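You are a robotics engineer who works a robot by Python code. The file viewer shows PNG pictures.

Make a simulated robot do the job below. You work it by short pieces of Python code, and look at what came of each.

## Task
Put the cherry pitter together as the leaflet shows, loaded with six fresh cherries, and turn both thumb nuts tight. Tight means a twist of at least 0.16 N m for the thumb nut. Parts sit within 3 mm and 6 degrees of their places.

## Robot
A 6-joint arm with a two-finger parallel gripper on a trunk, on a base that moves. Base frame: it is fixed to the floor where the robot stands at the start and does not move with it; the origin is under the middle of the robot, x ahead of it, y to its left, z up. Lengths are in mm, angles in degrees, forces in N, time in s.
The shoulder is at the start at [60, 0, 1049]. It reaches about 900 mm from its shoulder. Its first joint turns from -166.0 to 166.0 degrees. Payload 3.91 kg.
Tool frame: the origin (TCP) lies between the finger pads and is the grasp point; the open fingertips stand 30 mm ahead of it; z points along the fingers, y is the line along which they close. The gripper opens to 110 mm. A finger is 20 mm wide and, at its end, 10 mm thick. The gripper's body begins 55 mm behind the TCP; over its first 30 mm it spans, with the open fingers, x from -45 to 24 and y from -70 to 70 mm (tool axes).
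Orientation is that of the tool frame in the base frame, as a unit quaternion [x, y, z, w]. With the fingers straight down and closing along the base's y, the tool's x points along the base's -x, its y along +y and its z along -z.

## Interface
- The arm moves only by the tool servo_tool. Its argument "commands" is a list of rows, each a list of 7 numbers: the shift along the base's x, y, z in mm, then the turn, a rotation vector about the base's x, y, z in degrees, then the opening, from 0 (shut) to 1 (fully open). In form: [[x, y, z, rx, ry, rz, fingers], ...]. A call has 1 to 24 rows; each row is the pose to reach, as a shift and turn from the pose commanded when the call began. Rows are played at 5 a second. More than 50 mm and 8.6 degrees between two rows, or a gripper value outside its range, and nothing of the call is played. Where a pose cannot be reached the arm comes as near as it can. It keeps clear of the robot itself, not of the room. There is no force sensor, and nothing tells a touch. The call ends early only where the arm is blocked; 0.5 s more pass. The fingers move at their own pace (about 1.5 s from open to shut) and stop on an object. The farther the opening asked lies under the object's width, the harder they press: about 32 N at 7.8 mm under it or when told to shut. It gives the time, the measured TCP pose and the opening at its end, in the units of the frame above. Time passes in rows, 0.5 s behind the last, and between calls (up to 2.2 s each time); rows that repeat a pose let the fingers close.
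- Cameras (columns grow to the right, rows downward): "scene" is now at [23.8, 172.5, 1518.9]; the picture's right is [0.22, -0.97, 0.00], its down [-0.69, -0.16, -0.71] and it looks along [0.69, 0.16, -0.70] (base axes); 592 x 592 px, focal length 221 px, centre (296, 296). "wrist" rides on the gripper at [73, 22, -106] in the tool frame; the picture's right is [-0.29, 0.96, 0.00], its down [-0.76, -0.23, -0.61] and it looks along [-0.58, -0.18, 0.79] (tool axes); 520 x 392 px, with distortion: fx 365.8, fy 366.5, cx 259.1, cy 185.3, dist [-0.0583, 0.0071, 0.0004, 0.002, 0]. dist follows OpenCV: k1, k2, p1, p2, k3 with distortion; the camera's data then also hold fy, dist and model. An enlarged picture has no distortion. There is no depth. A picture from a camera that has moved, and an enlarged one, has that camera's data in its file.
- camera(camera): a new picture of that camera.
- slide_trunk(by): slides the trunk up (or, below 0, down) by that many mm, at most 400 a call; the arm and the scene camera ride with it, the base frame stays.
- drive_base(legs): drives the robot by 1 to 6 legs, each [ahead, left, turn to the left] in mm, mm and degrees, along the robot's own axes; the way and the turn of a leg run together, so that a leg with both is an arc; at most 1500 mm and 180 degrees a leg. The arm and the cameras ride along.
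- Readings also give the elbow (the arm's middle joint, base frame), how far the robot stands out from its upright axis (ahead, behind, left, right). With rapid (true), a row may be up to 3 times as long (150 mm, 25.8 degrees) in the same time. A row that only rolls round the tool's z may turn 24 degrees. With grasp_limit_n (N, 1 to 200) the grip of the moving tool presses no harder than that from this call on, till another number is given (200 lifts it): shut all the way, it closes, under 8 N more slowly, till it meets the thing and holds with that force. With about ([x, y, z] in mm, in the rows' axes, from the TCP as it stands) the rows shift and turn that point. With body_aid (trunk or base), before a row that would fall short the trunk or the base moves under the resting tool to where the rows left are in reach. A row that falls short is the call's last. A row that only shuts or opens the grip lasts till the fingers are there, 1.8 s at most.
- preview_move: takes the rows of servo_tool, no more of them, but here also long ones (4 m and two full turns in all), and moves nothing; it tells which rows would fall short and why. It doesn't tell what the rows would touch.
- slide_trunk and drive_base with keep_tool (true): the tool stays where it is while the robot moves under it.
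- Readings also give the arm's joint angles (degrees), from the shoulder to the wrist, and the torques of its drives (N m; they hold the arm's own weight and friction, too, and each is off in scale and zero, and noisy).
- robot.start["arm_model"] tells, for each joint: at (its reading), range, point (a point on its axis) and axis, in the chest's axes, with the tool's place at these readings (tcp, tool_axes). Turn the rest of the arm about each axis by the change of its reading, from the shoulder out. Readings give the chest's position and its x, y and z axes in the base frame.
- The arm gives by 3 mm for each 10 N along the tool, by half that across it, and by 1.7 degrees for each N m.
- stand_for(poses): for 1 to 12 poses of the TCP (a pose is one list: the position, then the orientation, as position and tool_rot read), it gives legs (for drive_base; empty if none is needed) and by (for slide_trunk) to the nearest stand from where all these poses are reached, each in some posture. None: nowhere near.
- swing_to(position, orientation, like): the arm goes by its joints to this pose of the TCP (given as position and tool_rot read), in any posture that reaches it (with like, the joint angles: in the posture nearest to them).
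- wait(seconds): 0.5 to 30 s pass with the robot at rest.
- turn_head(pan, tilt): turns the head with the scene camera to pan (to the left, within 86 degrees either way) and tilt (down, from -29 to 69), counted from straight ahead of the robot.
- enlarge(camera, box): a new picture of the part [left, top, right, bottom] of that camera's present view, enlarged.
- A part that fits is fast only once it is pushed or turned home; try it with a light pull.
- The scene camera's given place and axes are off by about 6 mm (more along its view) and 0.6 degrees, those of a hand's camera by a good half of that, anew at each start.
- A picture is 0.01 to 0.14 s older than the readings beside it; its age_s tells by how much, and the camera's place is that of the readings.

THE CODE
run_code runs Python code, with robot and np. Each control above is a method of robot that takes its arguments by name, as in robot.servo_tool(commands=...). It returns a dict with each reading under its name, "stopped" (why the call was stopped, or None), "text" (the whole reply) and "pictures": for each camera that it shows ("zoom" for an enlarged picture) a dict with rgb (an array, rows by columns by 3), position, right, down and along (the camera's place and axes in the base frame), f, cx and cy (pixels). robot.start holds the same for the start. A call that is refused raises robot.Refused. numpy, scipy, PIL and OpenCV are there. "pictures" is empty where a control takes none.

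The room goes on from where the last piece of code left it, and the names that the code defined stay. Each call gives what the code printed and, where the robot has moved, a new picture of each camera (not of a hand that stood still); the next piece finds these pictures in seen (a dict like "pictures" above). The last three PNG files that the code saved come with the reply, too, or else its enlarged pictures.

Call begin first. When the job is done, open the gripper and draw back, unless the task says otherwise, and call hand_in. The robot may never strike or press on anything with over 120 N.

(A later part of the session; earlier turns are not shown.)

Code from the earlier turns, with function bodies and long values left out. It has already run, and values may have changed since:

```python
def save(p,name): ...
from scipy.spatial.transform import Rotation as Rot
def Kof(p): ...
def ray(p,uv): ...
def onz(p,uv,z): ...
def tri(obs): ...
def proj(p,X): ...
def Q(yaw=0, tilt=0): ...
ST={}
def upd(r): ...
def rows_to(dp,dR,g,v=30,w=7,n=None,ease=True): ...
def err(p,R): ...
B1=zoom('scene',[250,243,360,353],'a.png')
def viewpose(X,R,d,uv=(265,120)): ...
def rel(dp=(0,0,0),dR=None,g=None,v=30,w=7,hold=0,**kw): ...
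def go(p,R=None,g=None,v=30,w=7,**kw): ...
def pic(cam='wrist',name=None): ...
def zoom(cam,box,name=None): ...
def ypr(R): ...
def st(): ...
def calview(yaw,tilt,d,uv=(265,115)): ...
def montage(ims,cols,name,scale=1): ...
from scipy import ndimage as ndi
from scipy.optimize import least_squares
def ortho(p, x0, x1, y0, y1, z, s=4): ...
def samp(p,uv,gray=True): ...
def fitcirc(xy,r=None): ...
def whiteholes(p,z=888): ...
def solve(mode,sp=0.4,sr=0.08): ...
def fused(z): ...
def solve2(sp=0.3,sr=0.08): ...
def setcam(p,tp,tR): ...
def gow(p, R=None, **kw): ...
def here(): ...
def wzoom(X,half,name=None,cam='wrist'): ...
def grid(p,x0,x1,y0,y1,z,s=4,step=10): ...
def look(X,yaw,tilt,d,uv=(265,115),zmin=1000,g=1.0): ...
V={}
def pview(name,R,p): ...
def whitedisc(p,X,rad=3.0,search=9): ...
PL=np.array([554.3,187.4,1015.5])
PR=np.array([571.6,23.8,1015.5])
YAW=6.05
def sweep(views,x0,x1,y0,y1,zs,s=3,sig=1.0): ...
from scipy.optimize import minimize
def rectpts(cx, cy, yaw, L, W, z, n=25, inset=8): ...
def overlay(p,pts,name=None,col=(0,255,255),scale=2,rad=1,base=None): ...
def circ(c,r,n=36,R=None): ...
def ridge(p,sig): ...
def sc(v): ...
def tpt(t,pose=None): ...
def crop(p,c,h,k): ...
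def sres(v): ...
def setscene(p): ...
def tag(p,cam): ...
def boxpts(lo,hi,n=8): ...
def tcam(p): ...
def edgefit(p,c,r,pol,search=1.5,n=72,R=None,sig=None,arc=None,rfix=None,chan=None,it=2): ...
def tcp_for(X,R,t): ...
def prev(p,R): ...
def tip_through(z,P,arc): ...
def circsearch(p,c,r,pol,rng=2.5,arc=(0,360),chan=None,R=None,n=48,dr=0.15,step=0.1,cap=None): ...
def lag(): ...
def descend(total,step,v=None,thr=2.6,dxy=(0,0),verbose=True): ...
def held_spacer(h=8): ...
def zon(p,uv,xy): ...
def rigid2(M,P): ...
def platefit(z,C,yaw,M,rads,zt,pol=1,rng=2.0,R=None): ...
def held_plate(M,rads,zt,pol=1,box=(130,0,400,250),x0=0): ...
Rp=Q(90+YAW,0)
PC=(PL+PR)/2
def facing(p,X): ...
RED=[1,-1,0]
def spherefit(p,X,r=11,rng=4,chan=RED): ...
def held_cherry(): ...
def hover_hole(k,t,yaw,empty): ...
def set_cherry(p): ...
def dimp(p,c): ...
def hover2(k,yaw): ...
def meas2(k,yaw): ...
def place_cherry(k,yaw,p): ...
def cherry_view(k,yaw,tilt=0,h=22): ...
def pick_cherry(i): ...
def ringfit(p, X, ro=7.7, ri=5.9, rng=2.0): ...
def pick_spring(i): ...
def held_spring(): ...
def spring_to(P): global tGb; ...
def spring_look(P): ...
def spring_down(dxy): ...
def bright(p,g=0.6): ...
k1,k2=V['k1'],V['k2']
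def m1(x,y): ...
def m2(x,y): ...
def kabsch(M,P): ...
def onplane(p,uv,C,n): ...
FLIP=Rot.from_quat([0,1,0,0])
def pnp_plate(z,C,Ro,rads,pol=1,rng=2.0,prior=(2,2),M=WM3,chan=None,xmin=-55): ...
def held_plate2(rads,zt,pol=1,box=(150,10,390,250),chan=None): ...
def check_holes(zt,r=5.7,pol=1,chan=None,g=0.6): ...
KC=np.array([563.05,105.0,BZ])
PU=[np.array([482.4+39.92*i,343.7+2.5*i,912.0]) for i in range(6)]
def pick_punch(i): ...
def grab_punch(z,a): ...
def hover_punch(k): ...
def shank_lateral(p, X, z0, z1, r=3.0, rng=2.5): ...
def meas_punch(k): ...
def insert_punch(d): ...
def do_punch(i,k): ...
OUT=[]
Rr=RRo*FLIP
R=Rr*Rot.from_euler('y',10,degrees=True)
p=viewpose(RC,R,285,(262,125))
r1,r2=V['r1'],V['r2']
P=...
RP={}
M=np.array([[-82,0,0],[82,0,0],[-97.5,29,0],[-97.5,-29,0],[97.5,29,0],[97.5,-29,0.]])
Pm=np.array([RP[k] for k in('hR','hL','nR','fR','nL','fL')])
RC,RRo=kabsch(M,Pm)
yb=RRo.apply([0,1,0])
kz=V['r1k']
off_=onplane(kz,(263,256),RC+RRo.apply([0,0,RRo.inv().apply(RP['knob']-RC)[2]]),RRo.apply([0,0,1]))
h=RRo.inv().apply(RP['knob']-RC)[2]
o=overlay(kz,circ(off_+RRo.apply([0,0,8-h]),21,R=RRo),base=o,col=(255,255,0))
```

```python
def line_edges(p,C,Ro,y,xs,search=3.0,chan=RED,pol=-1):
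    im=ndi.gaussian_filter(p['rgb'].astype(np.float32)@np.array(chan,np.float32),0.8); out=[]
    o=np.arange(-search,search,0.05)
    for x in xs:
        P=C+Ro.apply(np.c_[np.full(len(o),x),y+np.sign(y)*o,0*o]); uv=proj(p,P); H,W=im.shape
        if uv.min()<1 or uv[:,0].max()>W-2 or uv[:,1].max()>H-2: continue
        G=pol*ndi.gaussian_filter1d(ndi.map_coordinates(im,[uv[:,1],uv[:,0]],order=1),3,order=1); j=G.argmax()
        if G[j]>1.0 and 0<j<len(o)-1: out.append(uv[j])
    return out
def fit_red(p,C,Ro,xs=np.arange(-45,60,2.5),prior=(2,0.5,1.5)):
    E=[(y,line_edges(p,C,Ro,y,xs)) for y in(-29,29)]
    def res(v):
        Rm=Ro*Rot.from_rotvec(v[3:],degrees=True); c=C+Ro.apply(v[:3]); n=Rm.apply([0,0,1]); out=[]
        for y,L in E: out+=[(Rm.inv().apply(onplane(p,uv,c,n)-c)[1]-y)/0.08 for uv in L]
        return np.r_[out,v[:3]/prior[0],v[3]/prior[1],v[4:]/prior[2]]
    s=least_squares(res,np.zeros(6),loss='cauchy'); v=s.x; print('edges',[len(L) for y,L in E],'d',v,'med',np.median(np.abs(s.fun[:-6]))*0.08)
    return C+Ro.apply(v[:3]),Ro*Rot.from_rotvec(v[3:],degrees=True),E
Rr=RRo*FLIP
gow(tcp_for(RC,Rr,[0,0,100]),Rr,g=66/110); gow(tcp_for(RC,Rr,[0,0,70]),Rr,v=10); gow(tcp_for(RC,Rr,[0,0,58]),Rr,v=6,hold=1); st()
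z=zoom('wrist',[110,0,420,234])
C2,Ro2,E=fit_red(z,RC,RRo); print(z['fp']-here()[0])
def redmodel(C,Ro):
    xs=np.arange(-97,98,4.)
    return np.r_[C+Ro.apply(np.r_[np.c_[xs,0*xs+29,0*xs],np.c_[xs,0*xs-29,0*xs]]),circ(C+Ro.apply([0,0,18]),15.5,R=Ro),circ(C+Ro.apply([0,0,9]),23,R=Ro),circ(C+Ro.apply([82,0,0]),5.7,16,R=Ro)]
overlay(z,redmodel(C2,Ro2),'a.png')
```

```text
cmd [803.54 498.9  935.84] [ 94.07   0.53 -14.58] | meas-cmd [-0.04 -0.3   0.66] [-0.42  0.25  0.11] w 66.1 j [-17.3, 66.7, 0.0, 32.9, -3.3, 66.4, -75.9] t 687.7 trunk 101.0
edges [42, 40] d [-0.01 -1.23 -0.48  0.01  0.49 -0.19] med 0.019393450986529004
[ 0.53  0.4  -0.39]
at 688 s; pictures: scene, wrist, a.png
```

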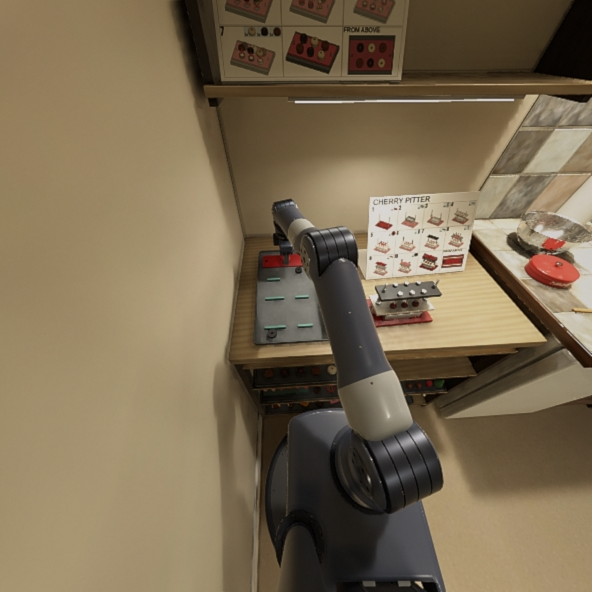

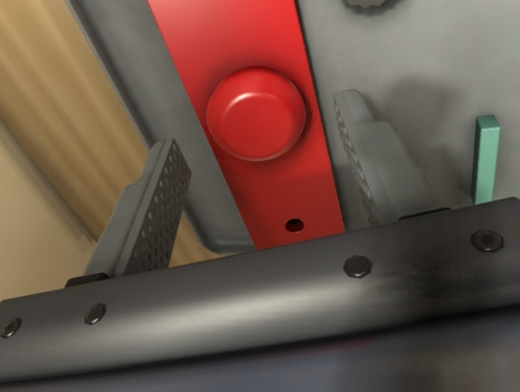

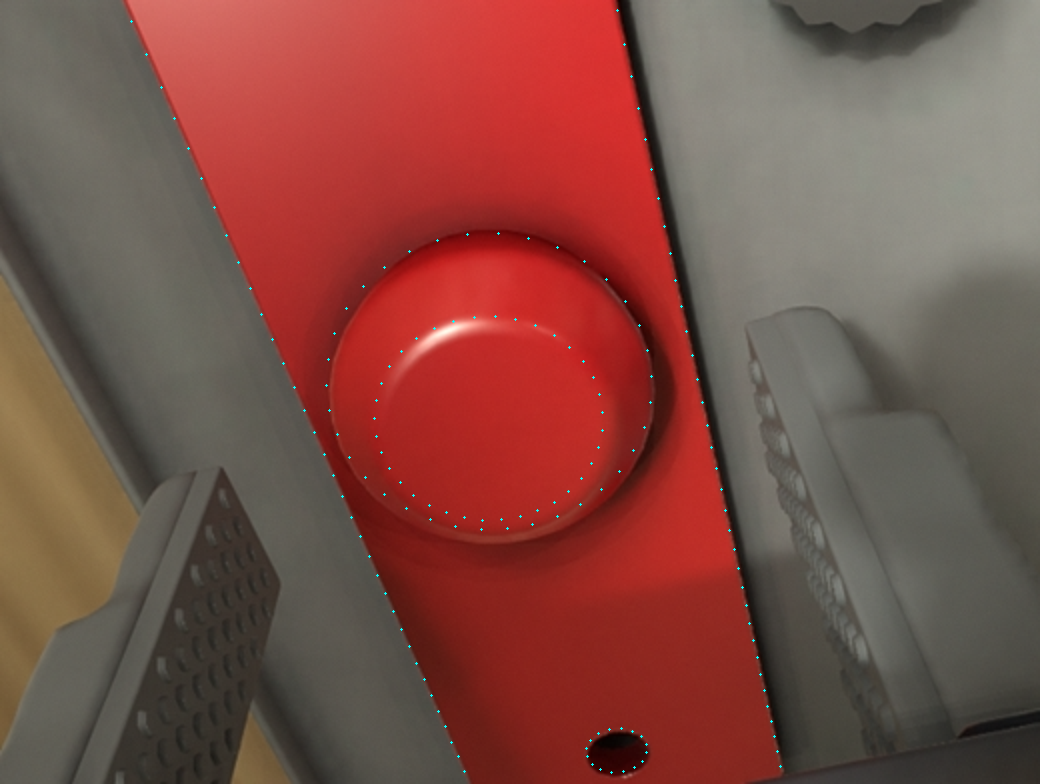

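```python
hX=C2+Ro2.apply([82,0,0]); zh=wzoom(hX,16)
a,s_=circsearch(zh,hX,5.75,1,2.5,R=Ro2,chan=[1,0,0],step=0.1,dr=0.2); dl=Ro2.inv().apply(a-hX); print(dl,s_)
C2=C2+Ro2.apply([dl[0],0,0])
# knob outline for later use in the hand
kc=C2+Ro2.apply([0,0,10.5]); zk=wzoom(kc,58)
ka=edgefit(zk,kc,22.8,0,1.5,R=Ro2,chan=[1,1,1]); print('knob ridge',Ro2.inv().apply(ka[0]-C2),ka[1:])
C3=C2-(z['fp']-here()[0]); Rr=Ro2*FLIP
gow(tcp_for(C3,Rr,[0,0,30]),Rr,v=8,hold=1); print(lag())
gow(tcp_for(C3,Rr,[0,0,24.3]),Rr,v=2,hold=1); print(lag())
rel(g=0,hold=1,grasp_limit_n=30); st()
rel([0,0,8],v=3); rel([0,0,40],v=12,hold=1)
z=zoom('wrist',[110,0,420,234]); q=tcam(z)
Ch,Rh,E=fit_red(q,np.array([0,0,24.3]),FLIP); print(Ch)
montage([overlay(zh,circ(a,5.75,R=Ro2),scale=1),overlay(zk,circ(ka[0],ka[1],R=Ro2),scale=1),overlay(q,redmodel(Ch,Rh),scale=1)],3,'a.png')
```

```text
[ 0.8  0.2 -0. ] 8.56
knob ridge [ 0.62 -0.01 10.5 ] (22.93, 0.11, 70)
[ 0.06 -0.89 -2.51]
[ 0.33  0.41 -0.49]
cmd [812.71 500.52 903.47] [ 93.76   0.11 -14.57] | meas-cmd [-1.31 -0.62  0.53] [-0.   0.1  0.5] w 57.4 j [-17.2, 70.6, 0.0, 30.8, -3.4, 64.4, -75.8] t 690.8 trunk 101.0
edges [36, 42] d [-0.    0.09 -0.21  0.01  0.16 -0.12] med 0.024937947227597235
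[ 0.    0.09 24.51]
at 693 s; pictures: scene, wrist, a.png
```

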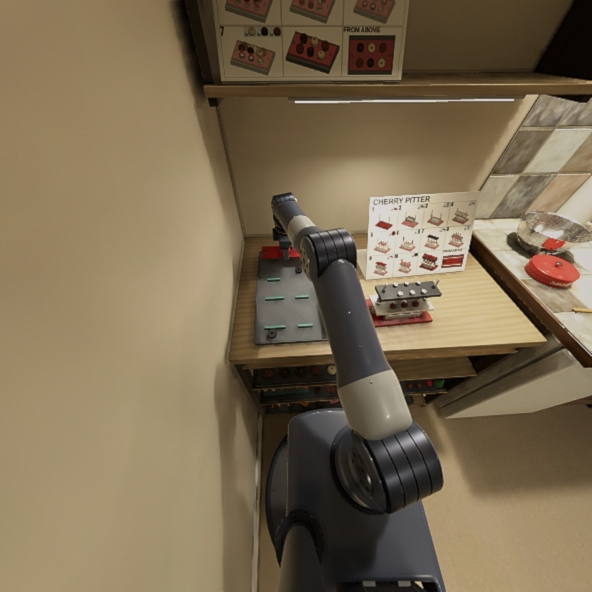

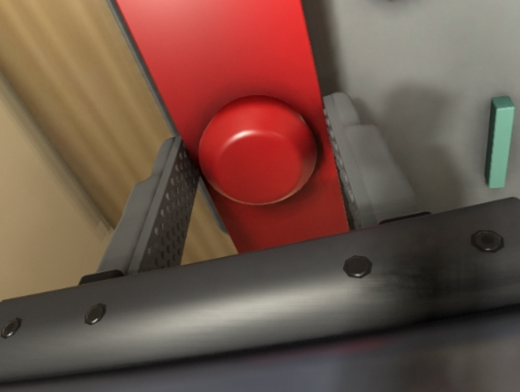

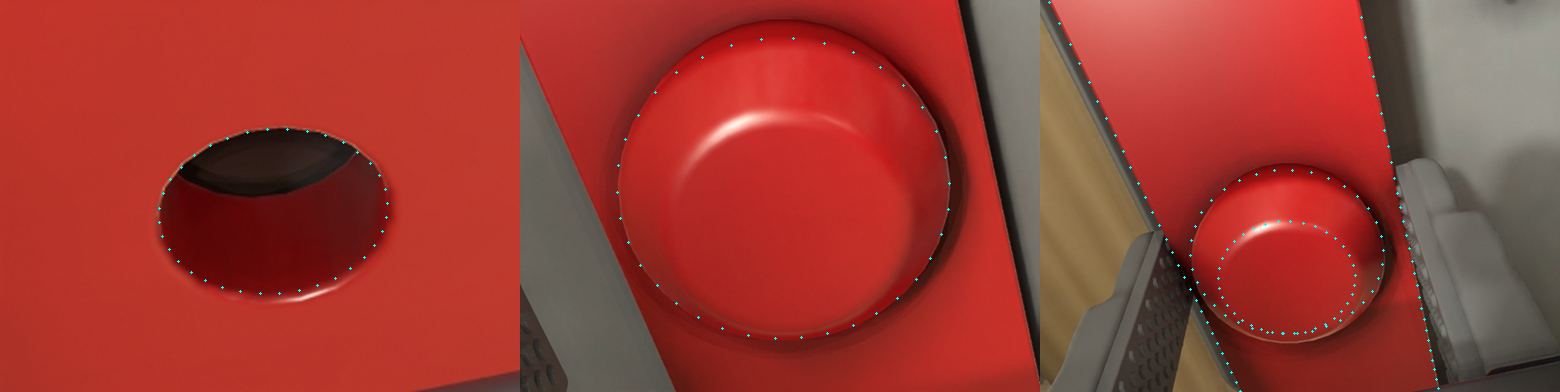

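```python
gow([740,480,1000],Rr,v=20)
gow([640,420,1095],Q(94,0),v=25,w=4)
gow([563.2,104.8,1095],Rp,v=25); gow([563.2,104.8,1051],Rp,v=10,hold=1); st()
def held_red():
    z=zoom('wrist',[110,0,420,234]); q=tcam(z)
    Ch,Rh,E=fit_red(q,np.array([0,0,24.5]),FLIP)
    kc=Ch+Rh.apply([0.6,0,10.5]); ka=edgefit(q,kc,22.9,0,1.0,R=Rh,chan=[1,1,1],arc=(-100,100),rfix=22.9); print('knob',Rh.inv().apply(ka[0]-kc),ka[1:])
    return Ch,Rh
Ch,Rh=held_red()
o=check_holes(1051-24.5-1.0,5.75,chan=[1,0,0],g=0.8)
```

```text
cmd [ 564.54  105.83 1049.77] [95.83  0.04  0.02] | meas-cmd [-1.34 -0.63 -0.27] [-0.04 -0.03 -0.16] w 57.4 j [24.4, 30.5, 0.0, 75.7, 0.0, 73.8, -120.2] t 701.5 trunk 101.0
edges [37, 42] d [-0.    0.03 -0.25  0.    0.18 -0.18] med 0.03434845091774008
knob [ 0.78  0.05 -0.  ] (22.9, 0.13, 67)
hole-post [ 0.15 -0.75] 7.63
hole-post [-0.6  -0.75] 9.16
at 702 s; pictures: scene, wrist, a.png
```

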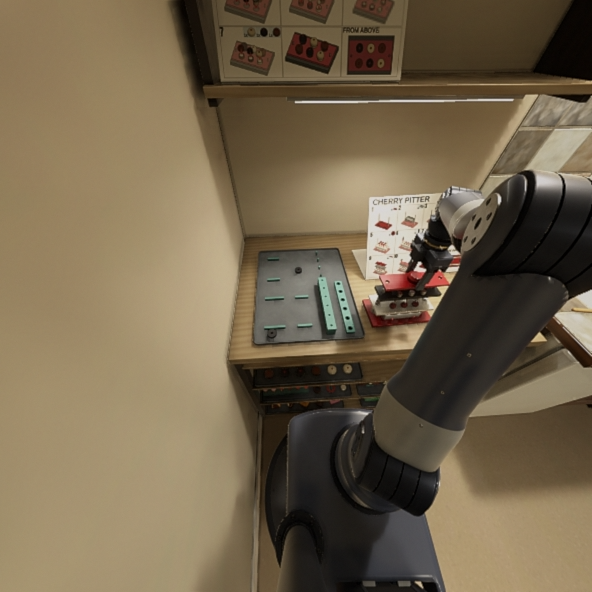

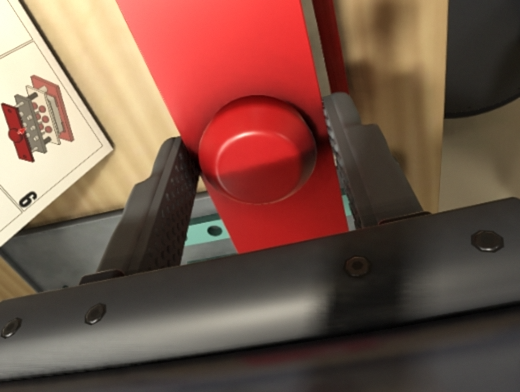

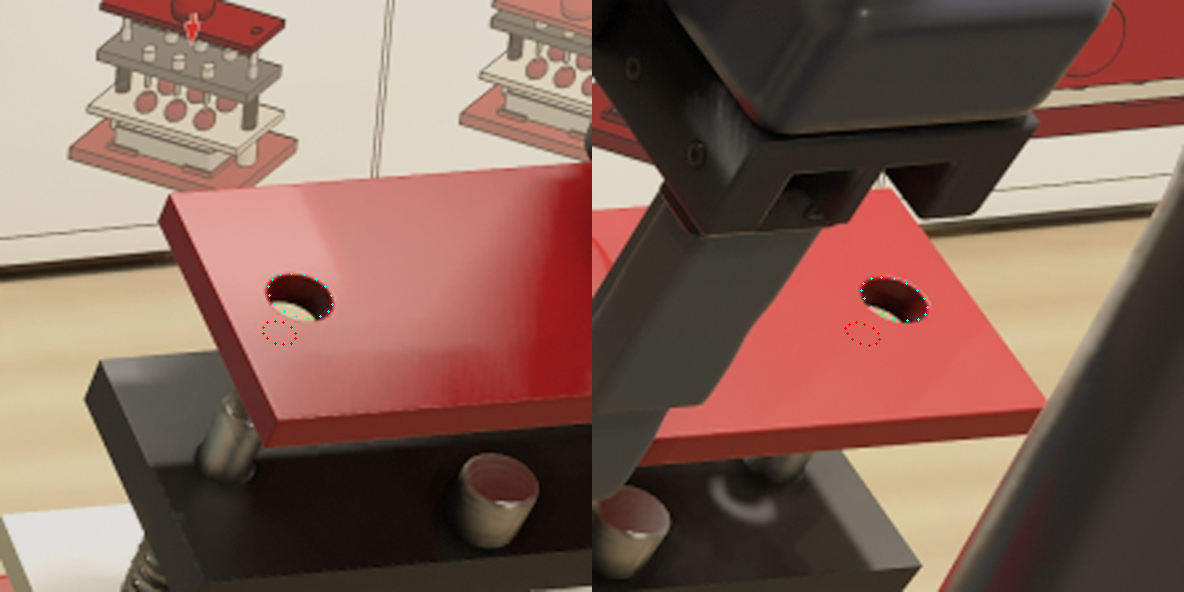

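```python
rel([0.2,0.7,-1],Rot.from_euler('z',0.2,degrees=True),v=1)
ok=descend(14,3.5)
o=check_holes(here()[0][2]-24.5-0.5,5.75,chan=[1,-0.7,0],g=0.8)
Ch,Rh=held_red()
```

```text
ok [ 563.4  105.5 1036. ] [[0.3, -0.5, -0.9], [0.8, 0.1, -1.1], [1.3, 0.2, 0.3], [0.3, 0.1, -0.0]]
hole-post [-0.75  0.75] 5.88
hole-post [0.3  0.75] 7.13
edges [36, 42] d [-0.    0.03 -0.19  0.    0.18 -0.17] med 0.028503044679689893
knob [0.74 0.06 0.  ] (22.9, 0.14, 66)
at 705 s; pictures: scene, wrist, a.png
```

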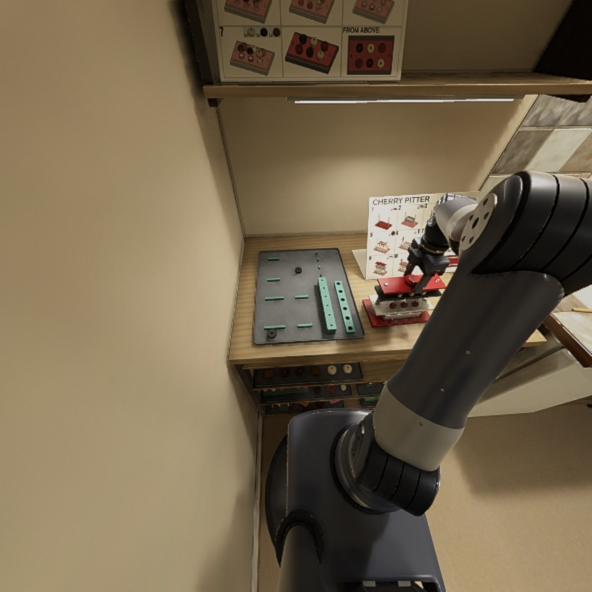

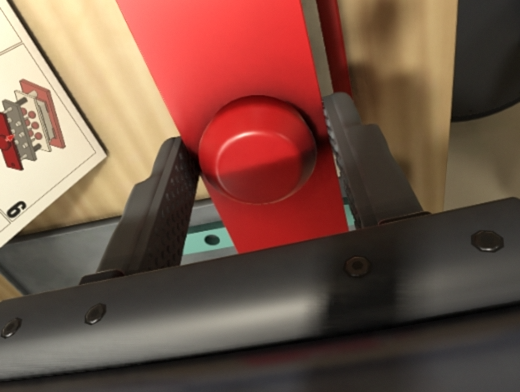

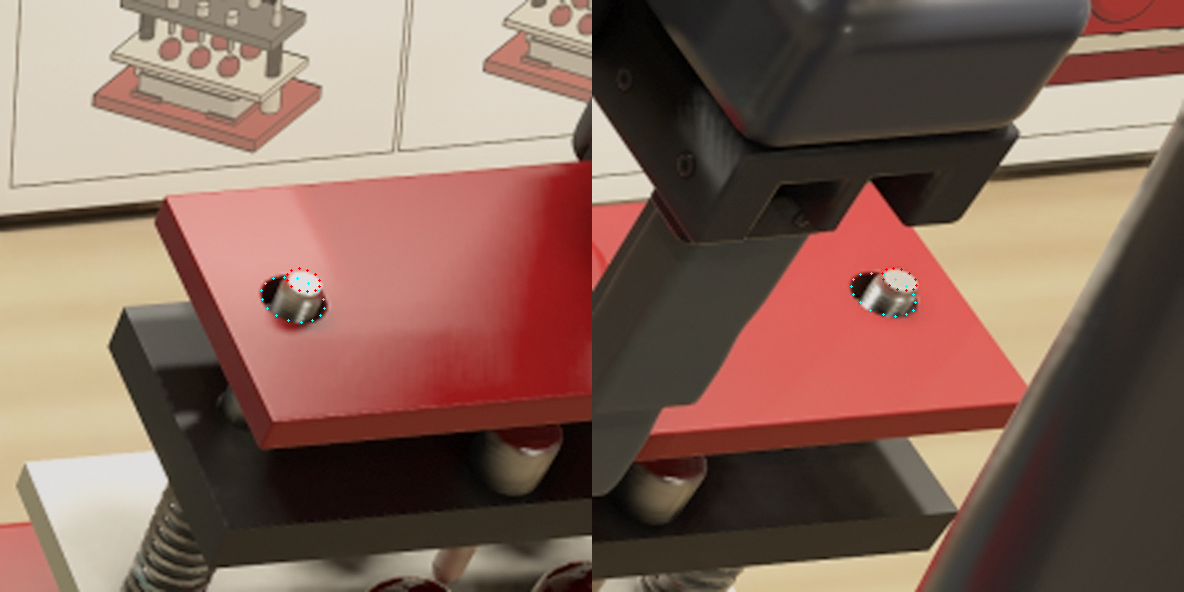

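```python
rel([0.1,-0.65,-1],Rot.from_euler('z',-0.25,degrees=True),v=1)
o=check_holes(here()[0][2]-24.5-0.5,5.75,chan=[1,-0.7,0],g=0.8)
ok=descend(11.2,1.9,thr=2.3)
Ch,Rh=held_red(); st()
o=check_holes(here()[0][2]-24.5,5.75,chan=[1,-0.7,0],g=0.8)
wzoom(PC-[0,0,40],38,'b.png',cam='scene')
```

```text
hole-post [-1.2   0.75] 6.06
hole-post [-0.15  0.9 ] 7.16
ok [ 563.5   104.85 1023.8 ] [[0.9, -0.1, -0.3], [1.0, -2.1, -1.1], [1.7, 0.1, -1.2], [0.8, 0.1, -1.7], [-0.5, 0.9, -1.4], [-0.5, 0.9, 0.5]]
edges [36, 42] d [-0.    0.03 -0.19  0.    0.23 -0.18] med 0.03731381836999503
knob [0.75 0.07 0.  ] (22.9, 0.14, 65)
cmd [ 564.84  105.88 1022.57] [95.78  0.04  0.02] | meas-cmd [-1.84 -0.08  1.73] [0.03 0.22 0.54] w 57.4 j [24.3, 32.3, 0.0, 77.8, -0.1, 70.1, -120.5] t 708.6 trunk 101.0
hole-post [-0.45 -0.3 ] 5.68
hole-post [ 0.3 -0.3] 6.47
at 709 s; pictures: scene, wrist, a.png, b.png
```

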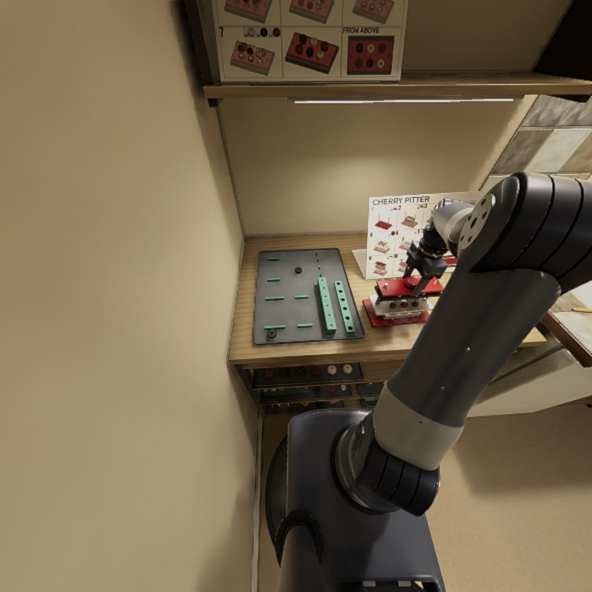

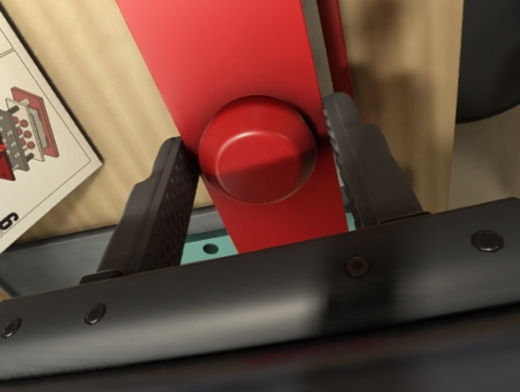

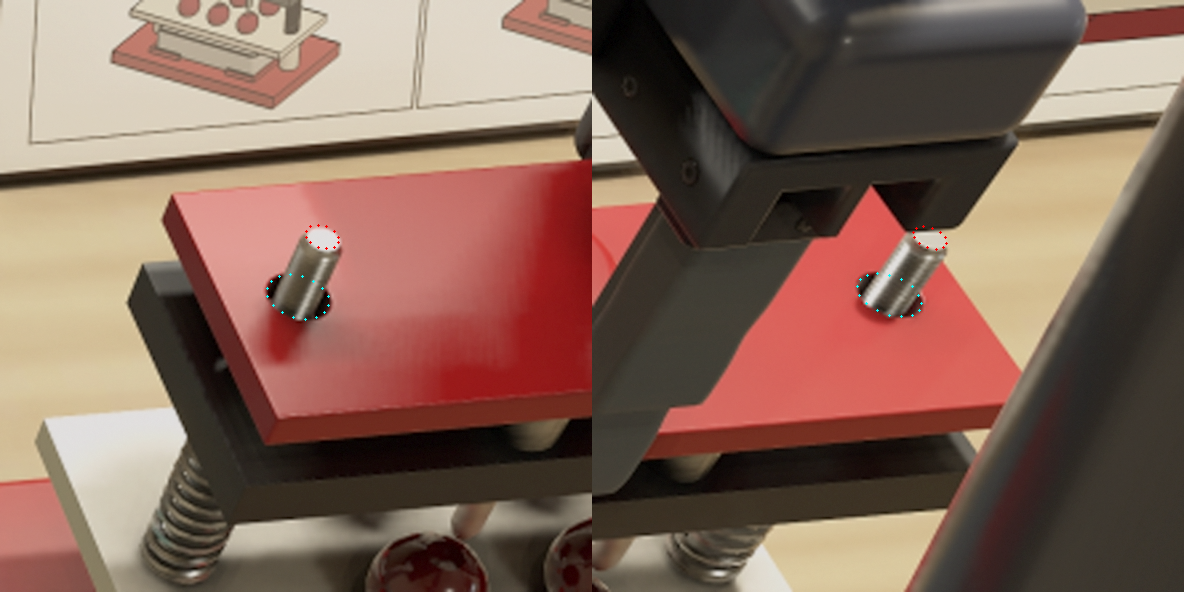

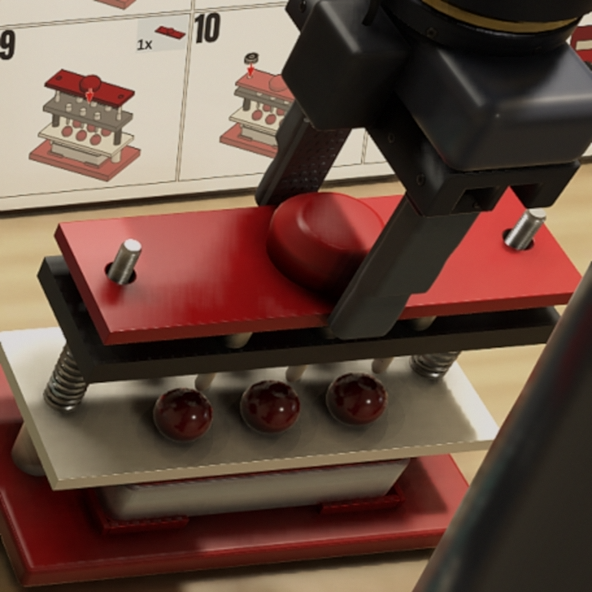

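```python
rel([0,0,-0.8],v=1,hold=1); print(lag())
rel(g=72/110,hold=1); rel([0,0,25],v=8); rel([0,0,50])
R=Q(YAW,30); p=viewpose([563,105,980],R,290,(262,135)); print(p); gow([480,120,1100],Q(YAW,10),g=1); gow(p,R,hold=1)
V['s1']=wzoom([[530,0,920],[510,200,920],[570,0,1020],[550,200,1020]],0); save(V['s1'],'a.png')
V['s1L']=wzoom(PL-[0,0,20],35); V['s1R']=wzoom(PR-[0,0,20],35)
montage([V['s1R'],V['s1L']],2,'b.png')
```

```text
[-0.5   0.95  1.1 ]
[ 433.02  107.46 1074.72]
at 716 s; pictures: scene, wrist, a.png, b.png
```

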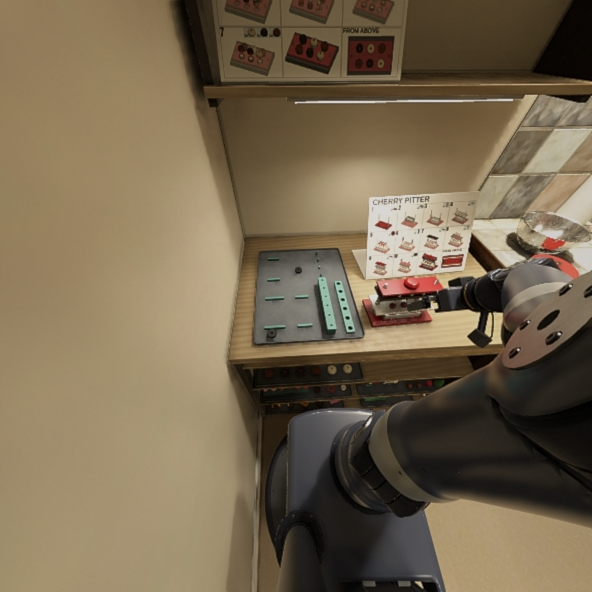

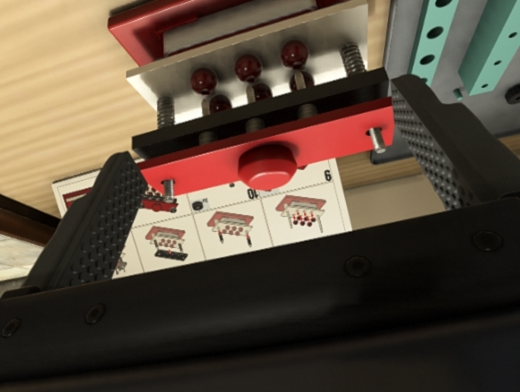

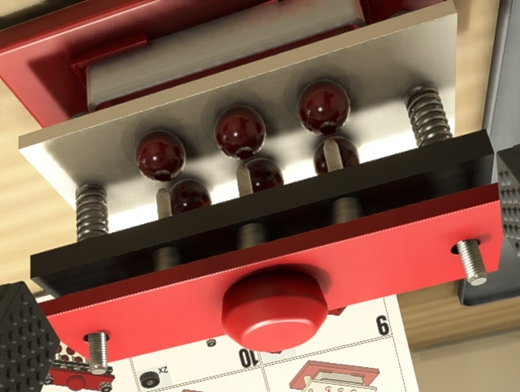

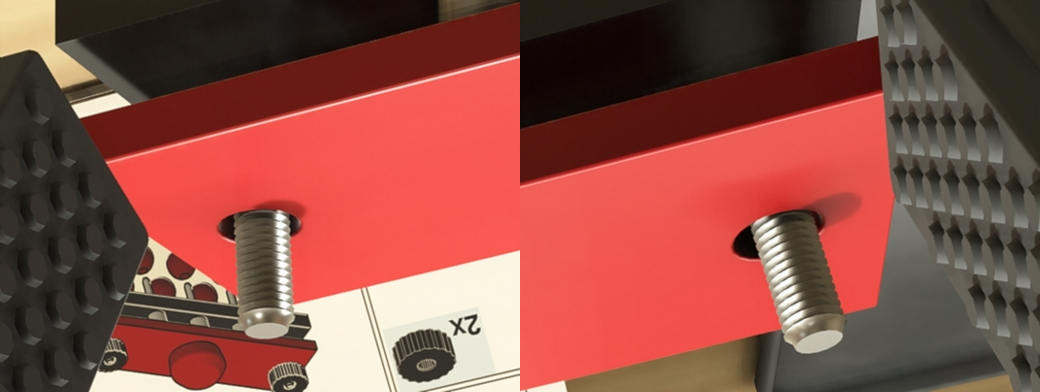

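```python
gow([480,200,1110],Q(0,0),g=46/110); 
NA=np.array([762.8,447,879.3]); NB=np.array([467,534.6,879.3])
Rn=Q(0,0)
gow([680,420,1050],Rn); gow([NA[0],NA[1],960],Rn); gow([NA[0],NA[1],925],Rn,v=8,hold=1); st()
z=wzoom(NA,48); zs=wzoom(NA,10,cam='scene')
a=circsearch(z,NA,4.2,1,3,step=0.1,dr=0.3); print(a[0]-NA,a[1]); print(edgefit(z,a[0],4.2,1,0.8))
overlay({**z,'rgb':bright(z)},np.r_[circ(a[0],4.2),circ(a[0],15),circ(a[0]-[0,0,14],15)],'a.png'); save(bright(zs),'b.png')
```

```text
cmd [764.14 448.03 923.77] [-0.22 -0.03  0.04] | meas-cmd [-1.64 -1.23 -0.57] [-0.15  0.2   0.45] w 46.5 j [-13.0, 66.8, 0.0, 33.7, 0.0, 79.7, 12.8] t 723.8 trunk 101.0
[-0.3  0.7  0. ] 3.49
(array([762.52, 447.68, 879.3 ]), 4.25, 0.08, 70)
at 724 s; pictures: scene, wrist, a.png, b.png
```

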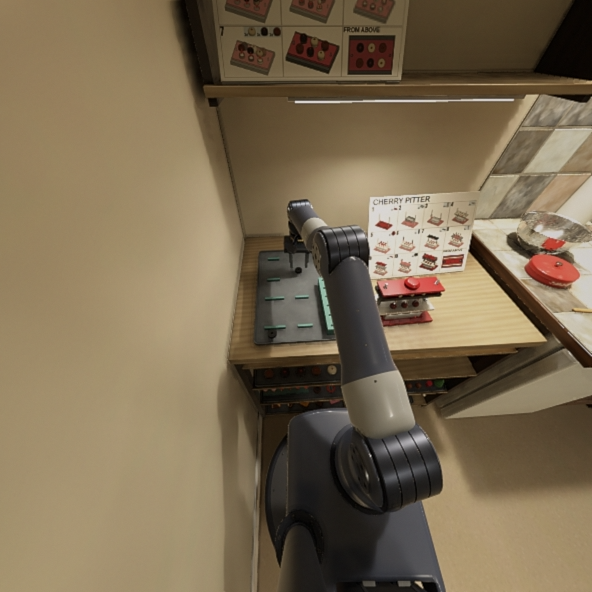

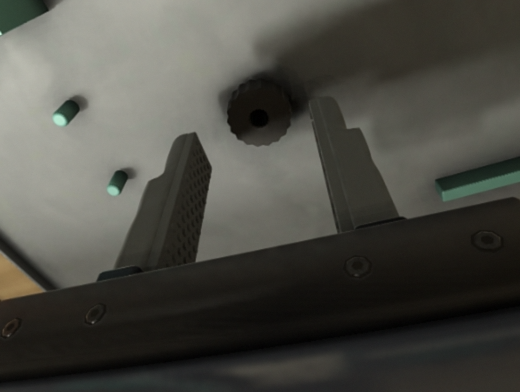

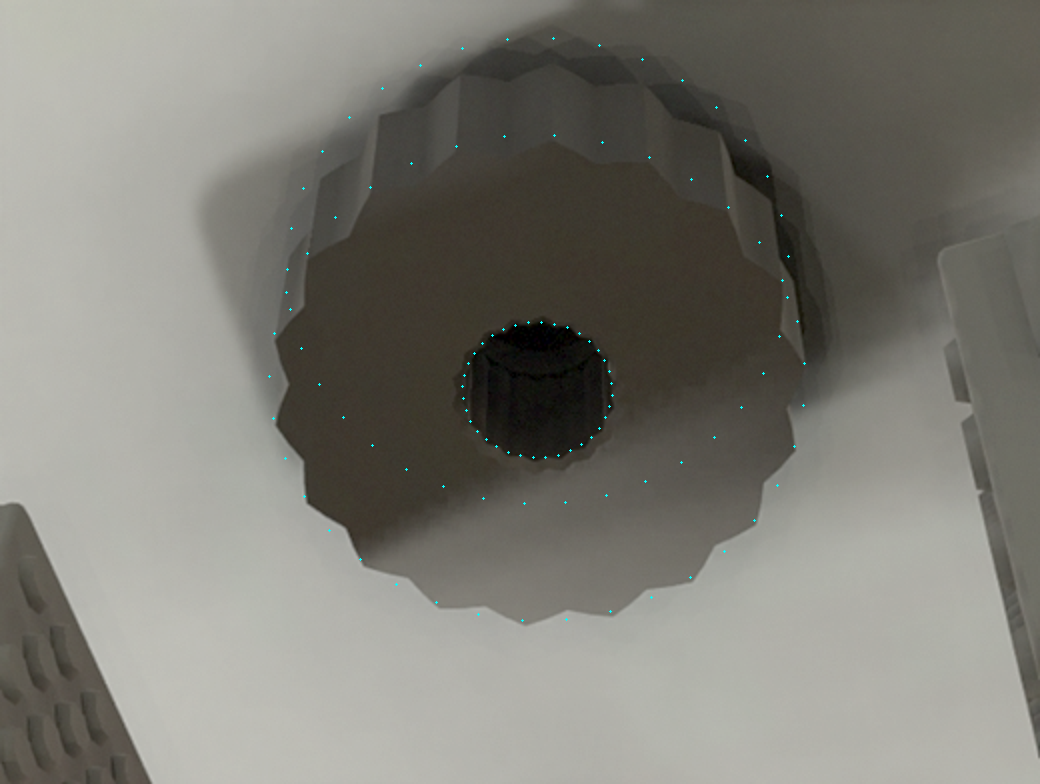

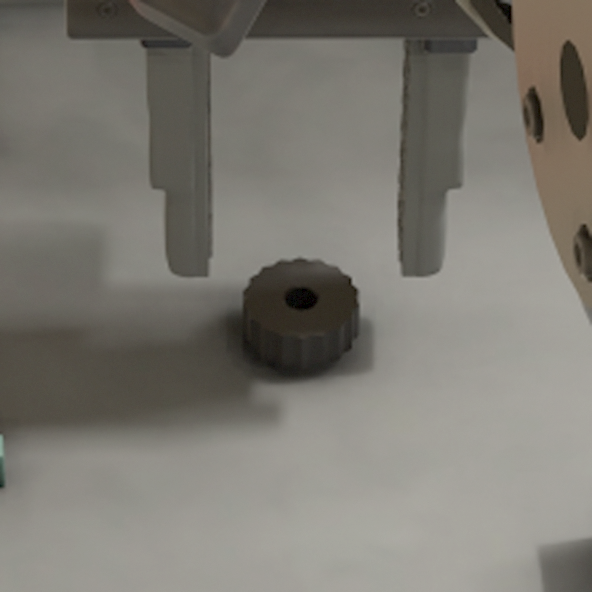

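```python
def nutfit(p,X,rng=1.5,arc=(0,360),R=None):
    # star outline with 18 teeth; edge strength of either sign
    ex,ey=(np.eye(3)[:2] if R is None else R.as_matrix().T[:2]); c=np.array(X,float)
    im=ndi.gaussian_filter(np.log(p['rgb'].astype(np.float32).mean(2)+8),1.0)
    th=np.radians(np.linspace(arc[0],arc[1],150,endpoint=False)); U=np.outer(np.cos(th),ex)+np.outer(np.sin(th),ey)
    def score(dx,dy,ph):
        tri_=np.abs(((np.degrees(th)-ph)/20)%1-0.5)*2; r=14.05+0.95*tri_
        def S(rr):
            uv=proj(p,c+dx*ex+dy*ey+rr[:,None]*U); return ndi.map_coordinates(im,[uv[:,1],uv[:,0]],order=1,mode='nearest')
        return np.sqrt(np.abs(S(r+0.15)-S(r-0.15))).mean()
    best=max((score(dx,dy,ph),dx,dy,ph) for dx in np.arange(-rng,rng+.01,0.3) for dy in np.arange(-rng,rng+.01,0.3) for ph in range(0,20,2))
    s=minimize(lambda v:-score(v[0],v[1],v[2]*4),[best[1],best[2],best[3]/4],method='Nelder-Mead',options=dict(initial_simplex=np.array([best[1],best[2],best[3]/4])+np.r_[np.zeros((1,3)),np.eye(3)*0.15],xatol=0.01))
    return c+s.x[0]*ex+s.x[1]*ey,s.x[2]*4%20,round(-s.fun,2)
def star(c,ph,R=None):
    th=np.radians(ph+np.arange(18)*20); P=np.c_[15*np.cos(th),15*np.sin(th),0*th]
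    return c+(P if R is None else R.apply(P))
a,ph,s_=nutfit(z,a[0]); print(a-NA,ph,s_); im0=overlay({**z,'rgb':bright(z)},star(a,ph),scale=1)
a=a-(z['fp']-here()[0])*[1,1,0]
TN=21.0
gow([a[0],a[1],879.3+TN],Rn,v=6,hold=1); print(lag())
rel(g=0,hold=1,grasp_limit_n=20); st()
rel([0,0,20],v=6); rel([-30,0,30],hold=1)
def held_nut(zt=None):
    zt=zt or TN
    z=wzoom(tpt([0,0,zt]),55); q=tcam(z)
    b,s_=circsearch(q,[0,0,zt],4.3,0,2.0,step=0.1,dr=0.2)
    c,ph,s2=nutfit(q,b,0.6); print('bore',b,s_,'star',c,round(ph,1),s2)
    return c,overlay({**q,'rgb':bright(q)},np.r_[star(c,ph),circ(c,4.3,16)],scale=1)
tN,im1=held_nut()
montage([im0,im1],2,'a.png',1.4)
```

```text
[-0.    0.65  0.  ] 0.41667769214423417 0.57
[-1.17 -0.45 -1.  ]
cmd [764.01 448.98 899.07] [-0.22 -0.03  0.04] | meas-cmd [-2.91 -1.18  0.43] [0.19 0.09 0.45] w 28.6 j [-13.1, 68.1, 0.0, 35.3, 0.3, 76.6, 12.8] t 726.5 trunk 101.0
bore [-0.3  0.  21. ] 2.84 star [-0.7  -0.11 21.  ] 19.2 0.48
at 729 s; pictures: scene, wrist, a.png
```

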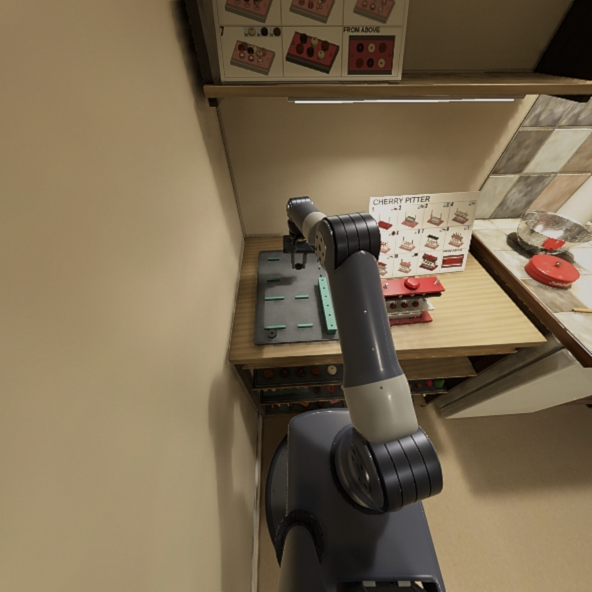

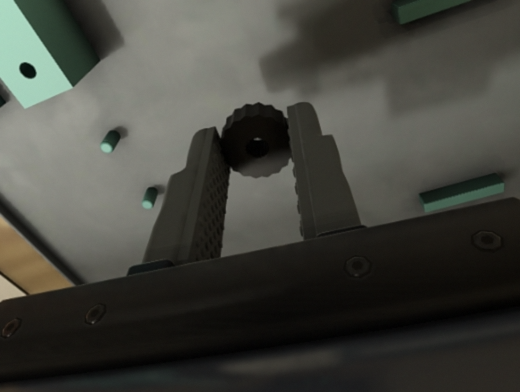

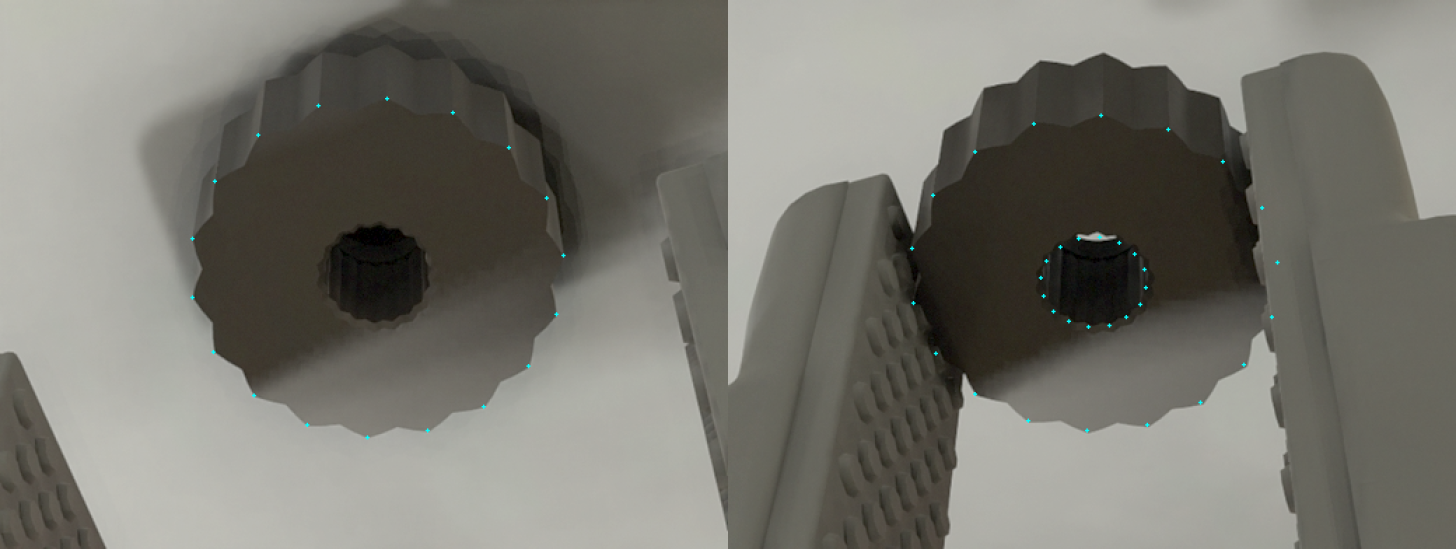

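```python
def nutfit3(p,c0,ph0,R=None):
    c=np.array(c0,float); im=ndi.gaussian_filter(np.log(p['rgb'].astype(np.float32).mean(2)+8),1.0)
    th=np.radians(np.linspace(0,360,360,endpoint=False)); U=np.c_[np.cos(th),np.sin(th),0*th]
    d=(c-p['position']); d=d/abs(d[2])
    def score(v):
        tri_=np.abs(((np.degrees(th)-v[2]*4)/20)%1-0.5)*2; r=14.05+0.95*tri_; cc=c+[v[0],v[1],0]+d*v[3]*3
        def S(rr):
            uv=proj(p,cc+rr[:,None]*U); return ndi.map_coordinates(im,[uv[:,1],uv[:,0]],order=1,mode='nearest')
        return -np.sqrt(np.abs(S(r+0.12)-S(r-0.12))).mean()
    x0=np.array([0,0,ph0/4,0]); s=minimize(score,x0,method='Nelder-Mead',options=dict(initial_simplex=x0+np.r_[np.zeros((1,4)),np.eye(4)*0.15],xatol=0.005))
    v=s.x; return c+[v[0],v[1],0]+d*v[3]*3,v[2]*4%20,round(-s.fun,2)
print('on tray',nutfit3(z,nutfit(z,a,0.9)[0],0.4))
q=tcam(wzoom(tpt([0,0,TN]),55)); print('in hand',nutfit3(q,tN,19.2))
def hover_nut(P,yaw=50):
    R=Q(yaw,0)
    gow(np.r_[here()[0][:2],1105],v=25); gow([P[0],P[1],1105],R,v=30,w=8)
    gow([P[0],P[1],P[2]+TN+14+36],R,v=8,hold=1)
gow([640,380,1050]); hover_nut(PL); st()
z=wzoom(PL+[0,0,10],34); zs=wzoom(PL+[0,0,18],12,cam='scene')
T=z['fp']+z['fR'].apply([0,0,TN])
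montage([overlay(z,np.r_[circ(PL,3,16),circ(T-[0,0,11],15)],scale=1),overlay(zs,np.r_[circ(PL,3,12),circ(tpt([0,0,TN]),15),circ(tpt([0,0,TN+11]),15)],scale=1)],2,'a.png',1.3)
```

```text
on tray (array([762.92, 447.61, 879.05]), np.float64(0.41054814901953823), np.float64(0.53))
in hand (array([-0.12,  0.13, 19.99]), np.float64(19.161939829107308), np.float64(0.48))
cmd [ 555.64  188.43 1085.27] [49.78  0.01  0.05] | meas-cmd [-1.04 -1.13 -1.17] [-0.24  0.13  0.27] w 28.6 j [14.8, 23.3, 0.0, 79.9, -0.2, 76.8, -64.9] t 735.2 trunk 101.0
at 735 s; pictures: scene, wrist, a.png
```

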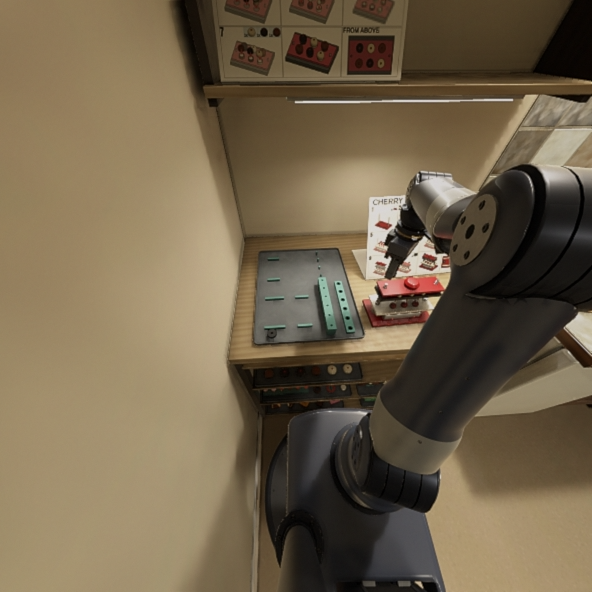

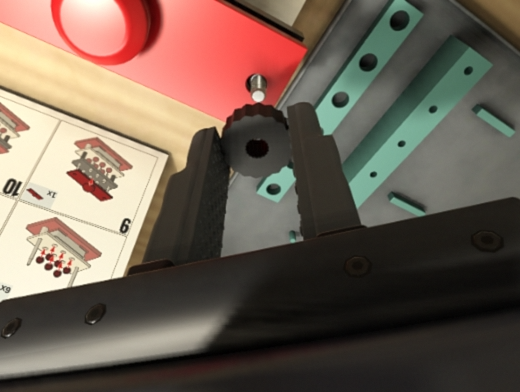

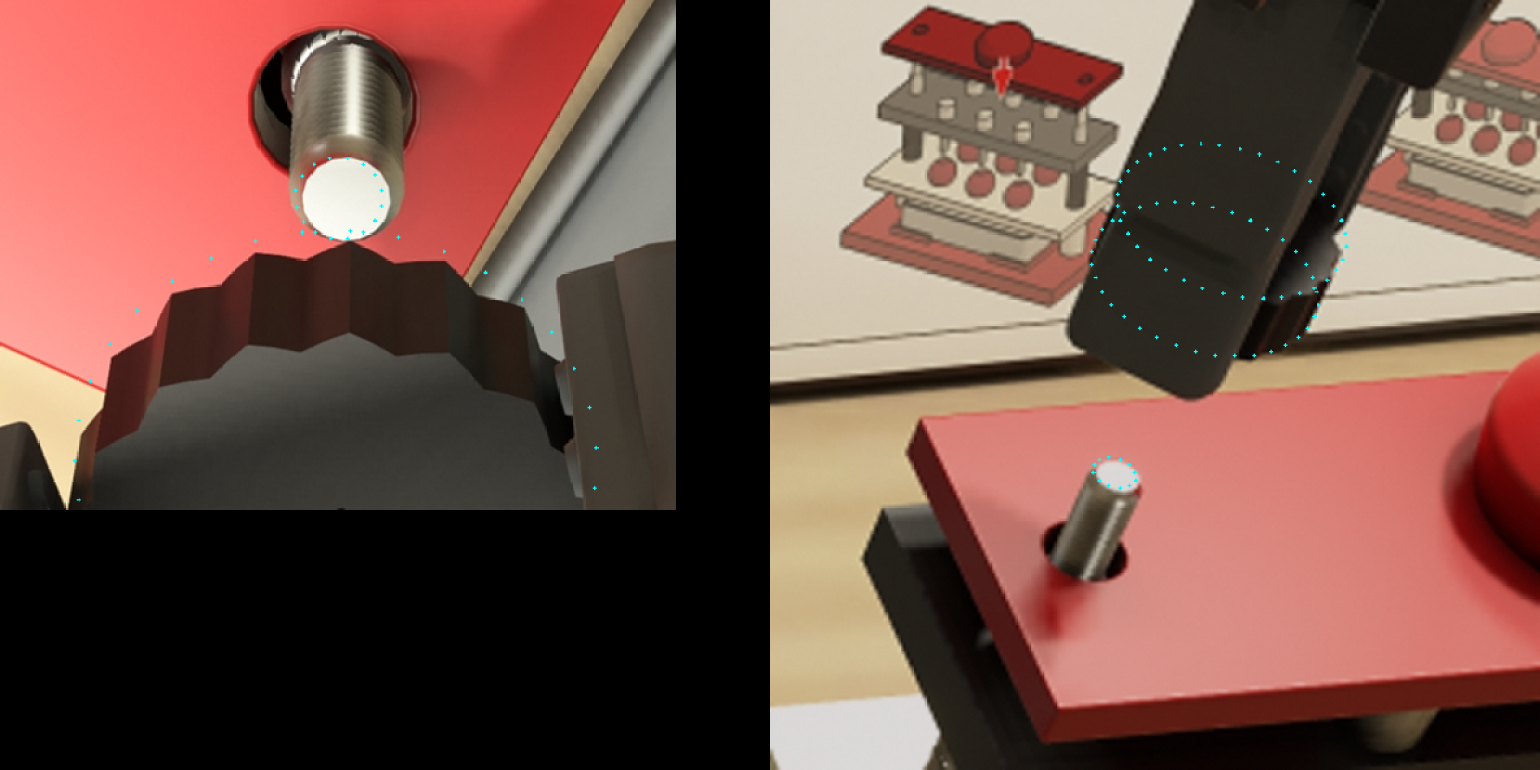

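```python
TN=20.0
def roll(deg,g=None,hold=1,step=22,**kw):
    # pure turn about the vertical, deg>0 anticlockwise from above
    if g is None: g=ST['g']
    ST['g']=g; n=int(np.ceil(abs(deg)/step)); assert n+hold<=24
    ax=ST['cR'].apply([0,0,-1.])
    rows=[[0.,0.,0.]+list(map(float,ax*deg*k/n))+[float(g)] for k in range(1,n+1)]; rows+=[rows[-1]]*hold
    r=upd(robot.servo_tool(commands=rows,**kw)); ST['cR']=Rot.from_rotvec(ax*deg,degrees=True)*ST['cR']
    e=(ST['R']*ST['cR'].inv()).as_rotvec(degrees=True)
    if r['stopped'] or np.linalg.norm(e)>5: print('OFF',e,r['text']); r['bad']=True
    return r
def cmdcam(p):
    q=dict(p); return setcam(q,*here())
def sight_tip(P,name=None):
    z=cmdcam(wzoom(P,16)); a,s_=circsearch(z,P,3.0,0,2.5,step=0.08,dr=0.15,chan=[0,0.5,0.5],n=72)
    return z,proj(z,a)[0],a,s_
go(ST['cp'],Q(50,0),hold=1)
obs=[];ims=[]
for dyaw in (0,-95,-95,285):
    if dyaw: roll(dyaw)
    zz,uv,a,s_=sight_tip(PL); obs.append((zz,uv)); print(ypr(ST['cR'])[0],ST['j'],a-here()[0],s_); ims.append(overlay(zz,circ(a,3,16),scale=1))
X,e=tri(obs); print('tip-tcp',X-here()[0],np.round(e,2),X)
montage(ims,4,'a.png',0.7)
```

```text
50.0 [14.9, 23.2, 0.0, 79.8, -0.2, 76.9, -64.9] [  0.38   0.54 -71.  ] 12.5
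-45.0 [15.0, 23.4, 0.0, 79.6, 0.2, 77.1, 29.6] [  0.22  -1.14 -71.  ] 11.13
-140.0 [14.9, 23.3, 0.0, 79.7, -0.2, 76.9, 124.8] [ -1.46  -0.26 -71.  ] 4.24
145.0 [14.9, 23.3, 0.0, 79.6, -0.1, 77.2, -159.9] [ -0.98   0.46 -71.  ] 4.58
tip-tcp [ -0.41  -0.1  -68.73] [0.11 0.2  0.25 0.23] [ 553.89  187.3  1017.77]
at 742 s; pictures: scene, wrist, a.png
```

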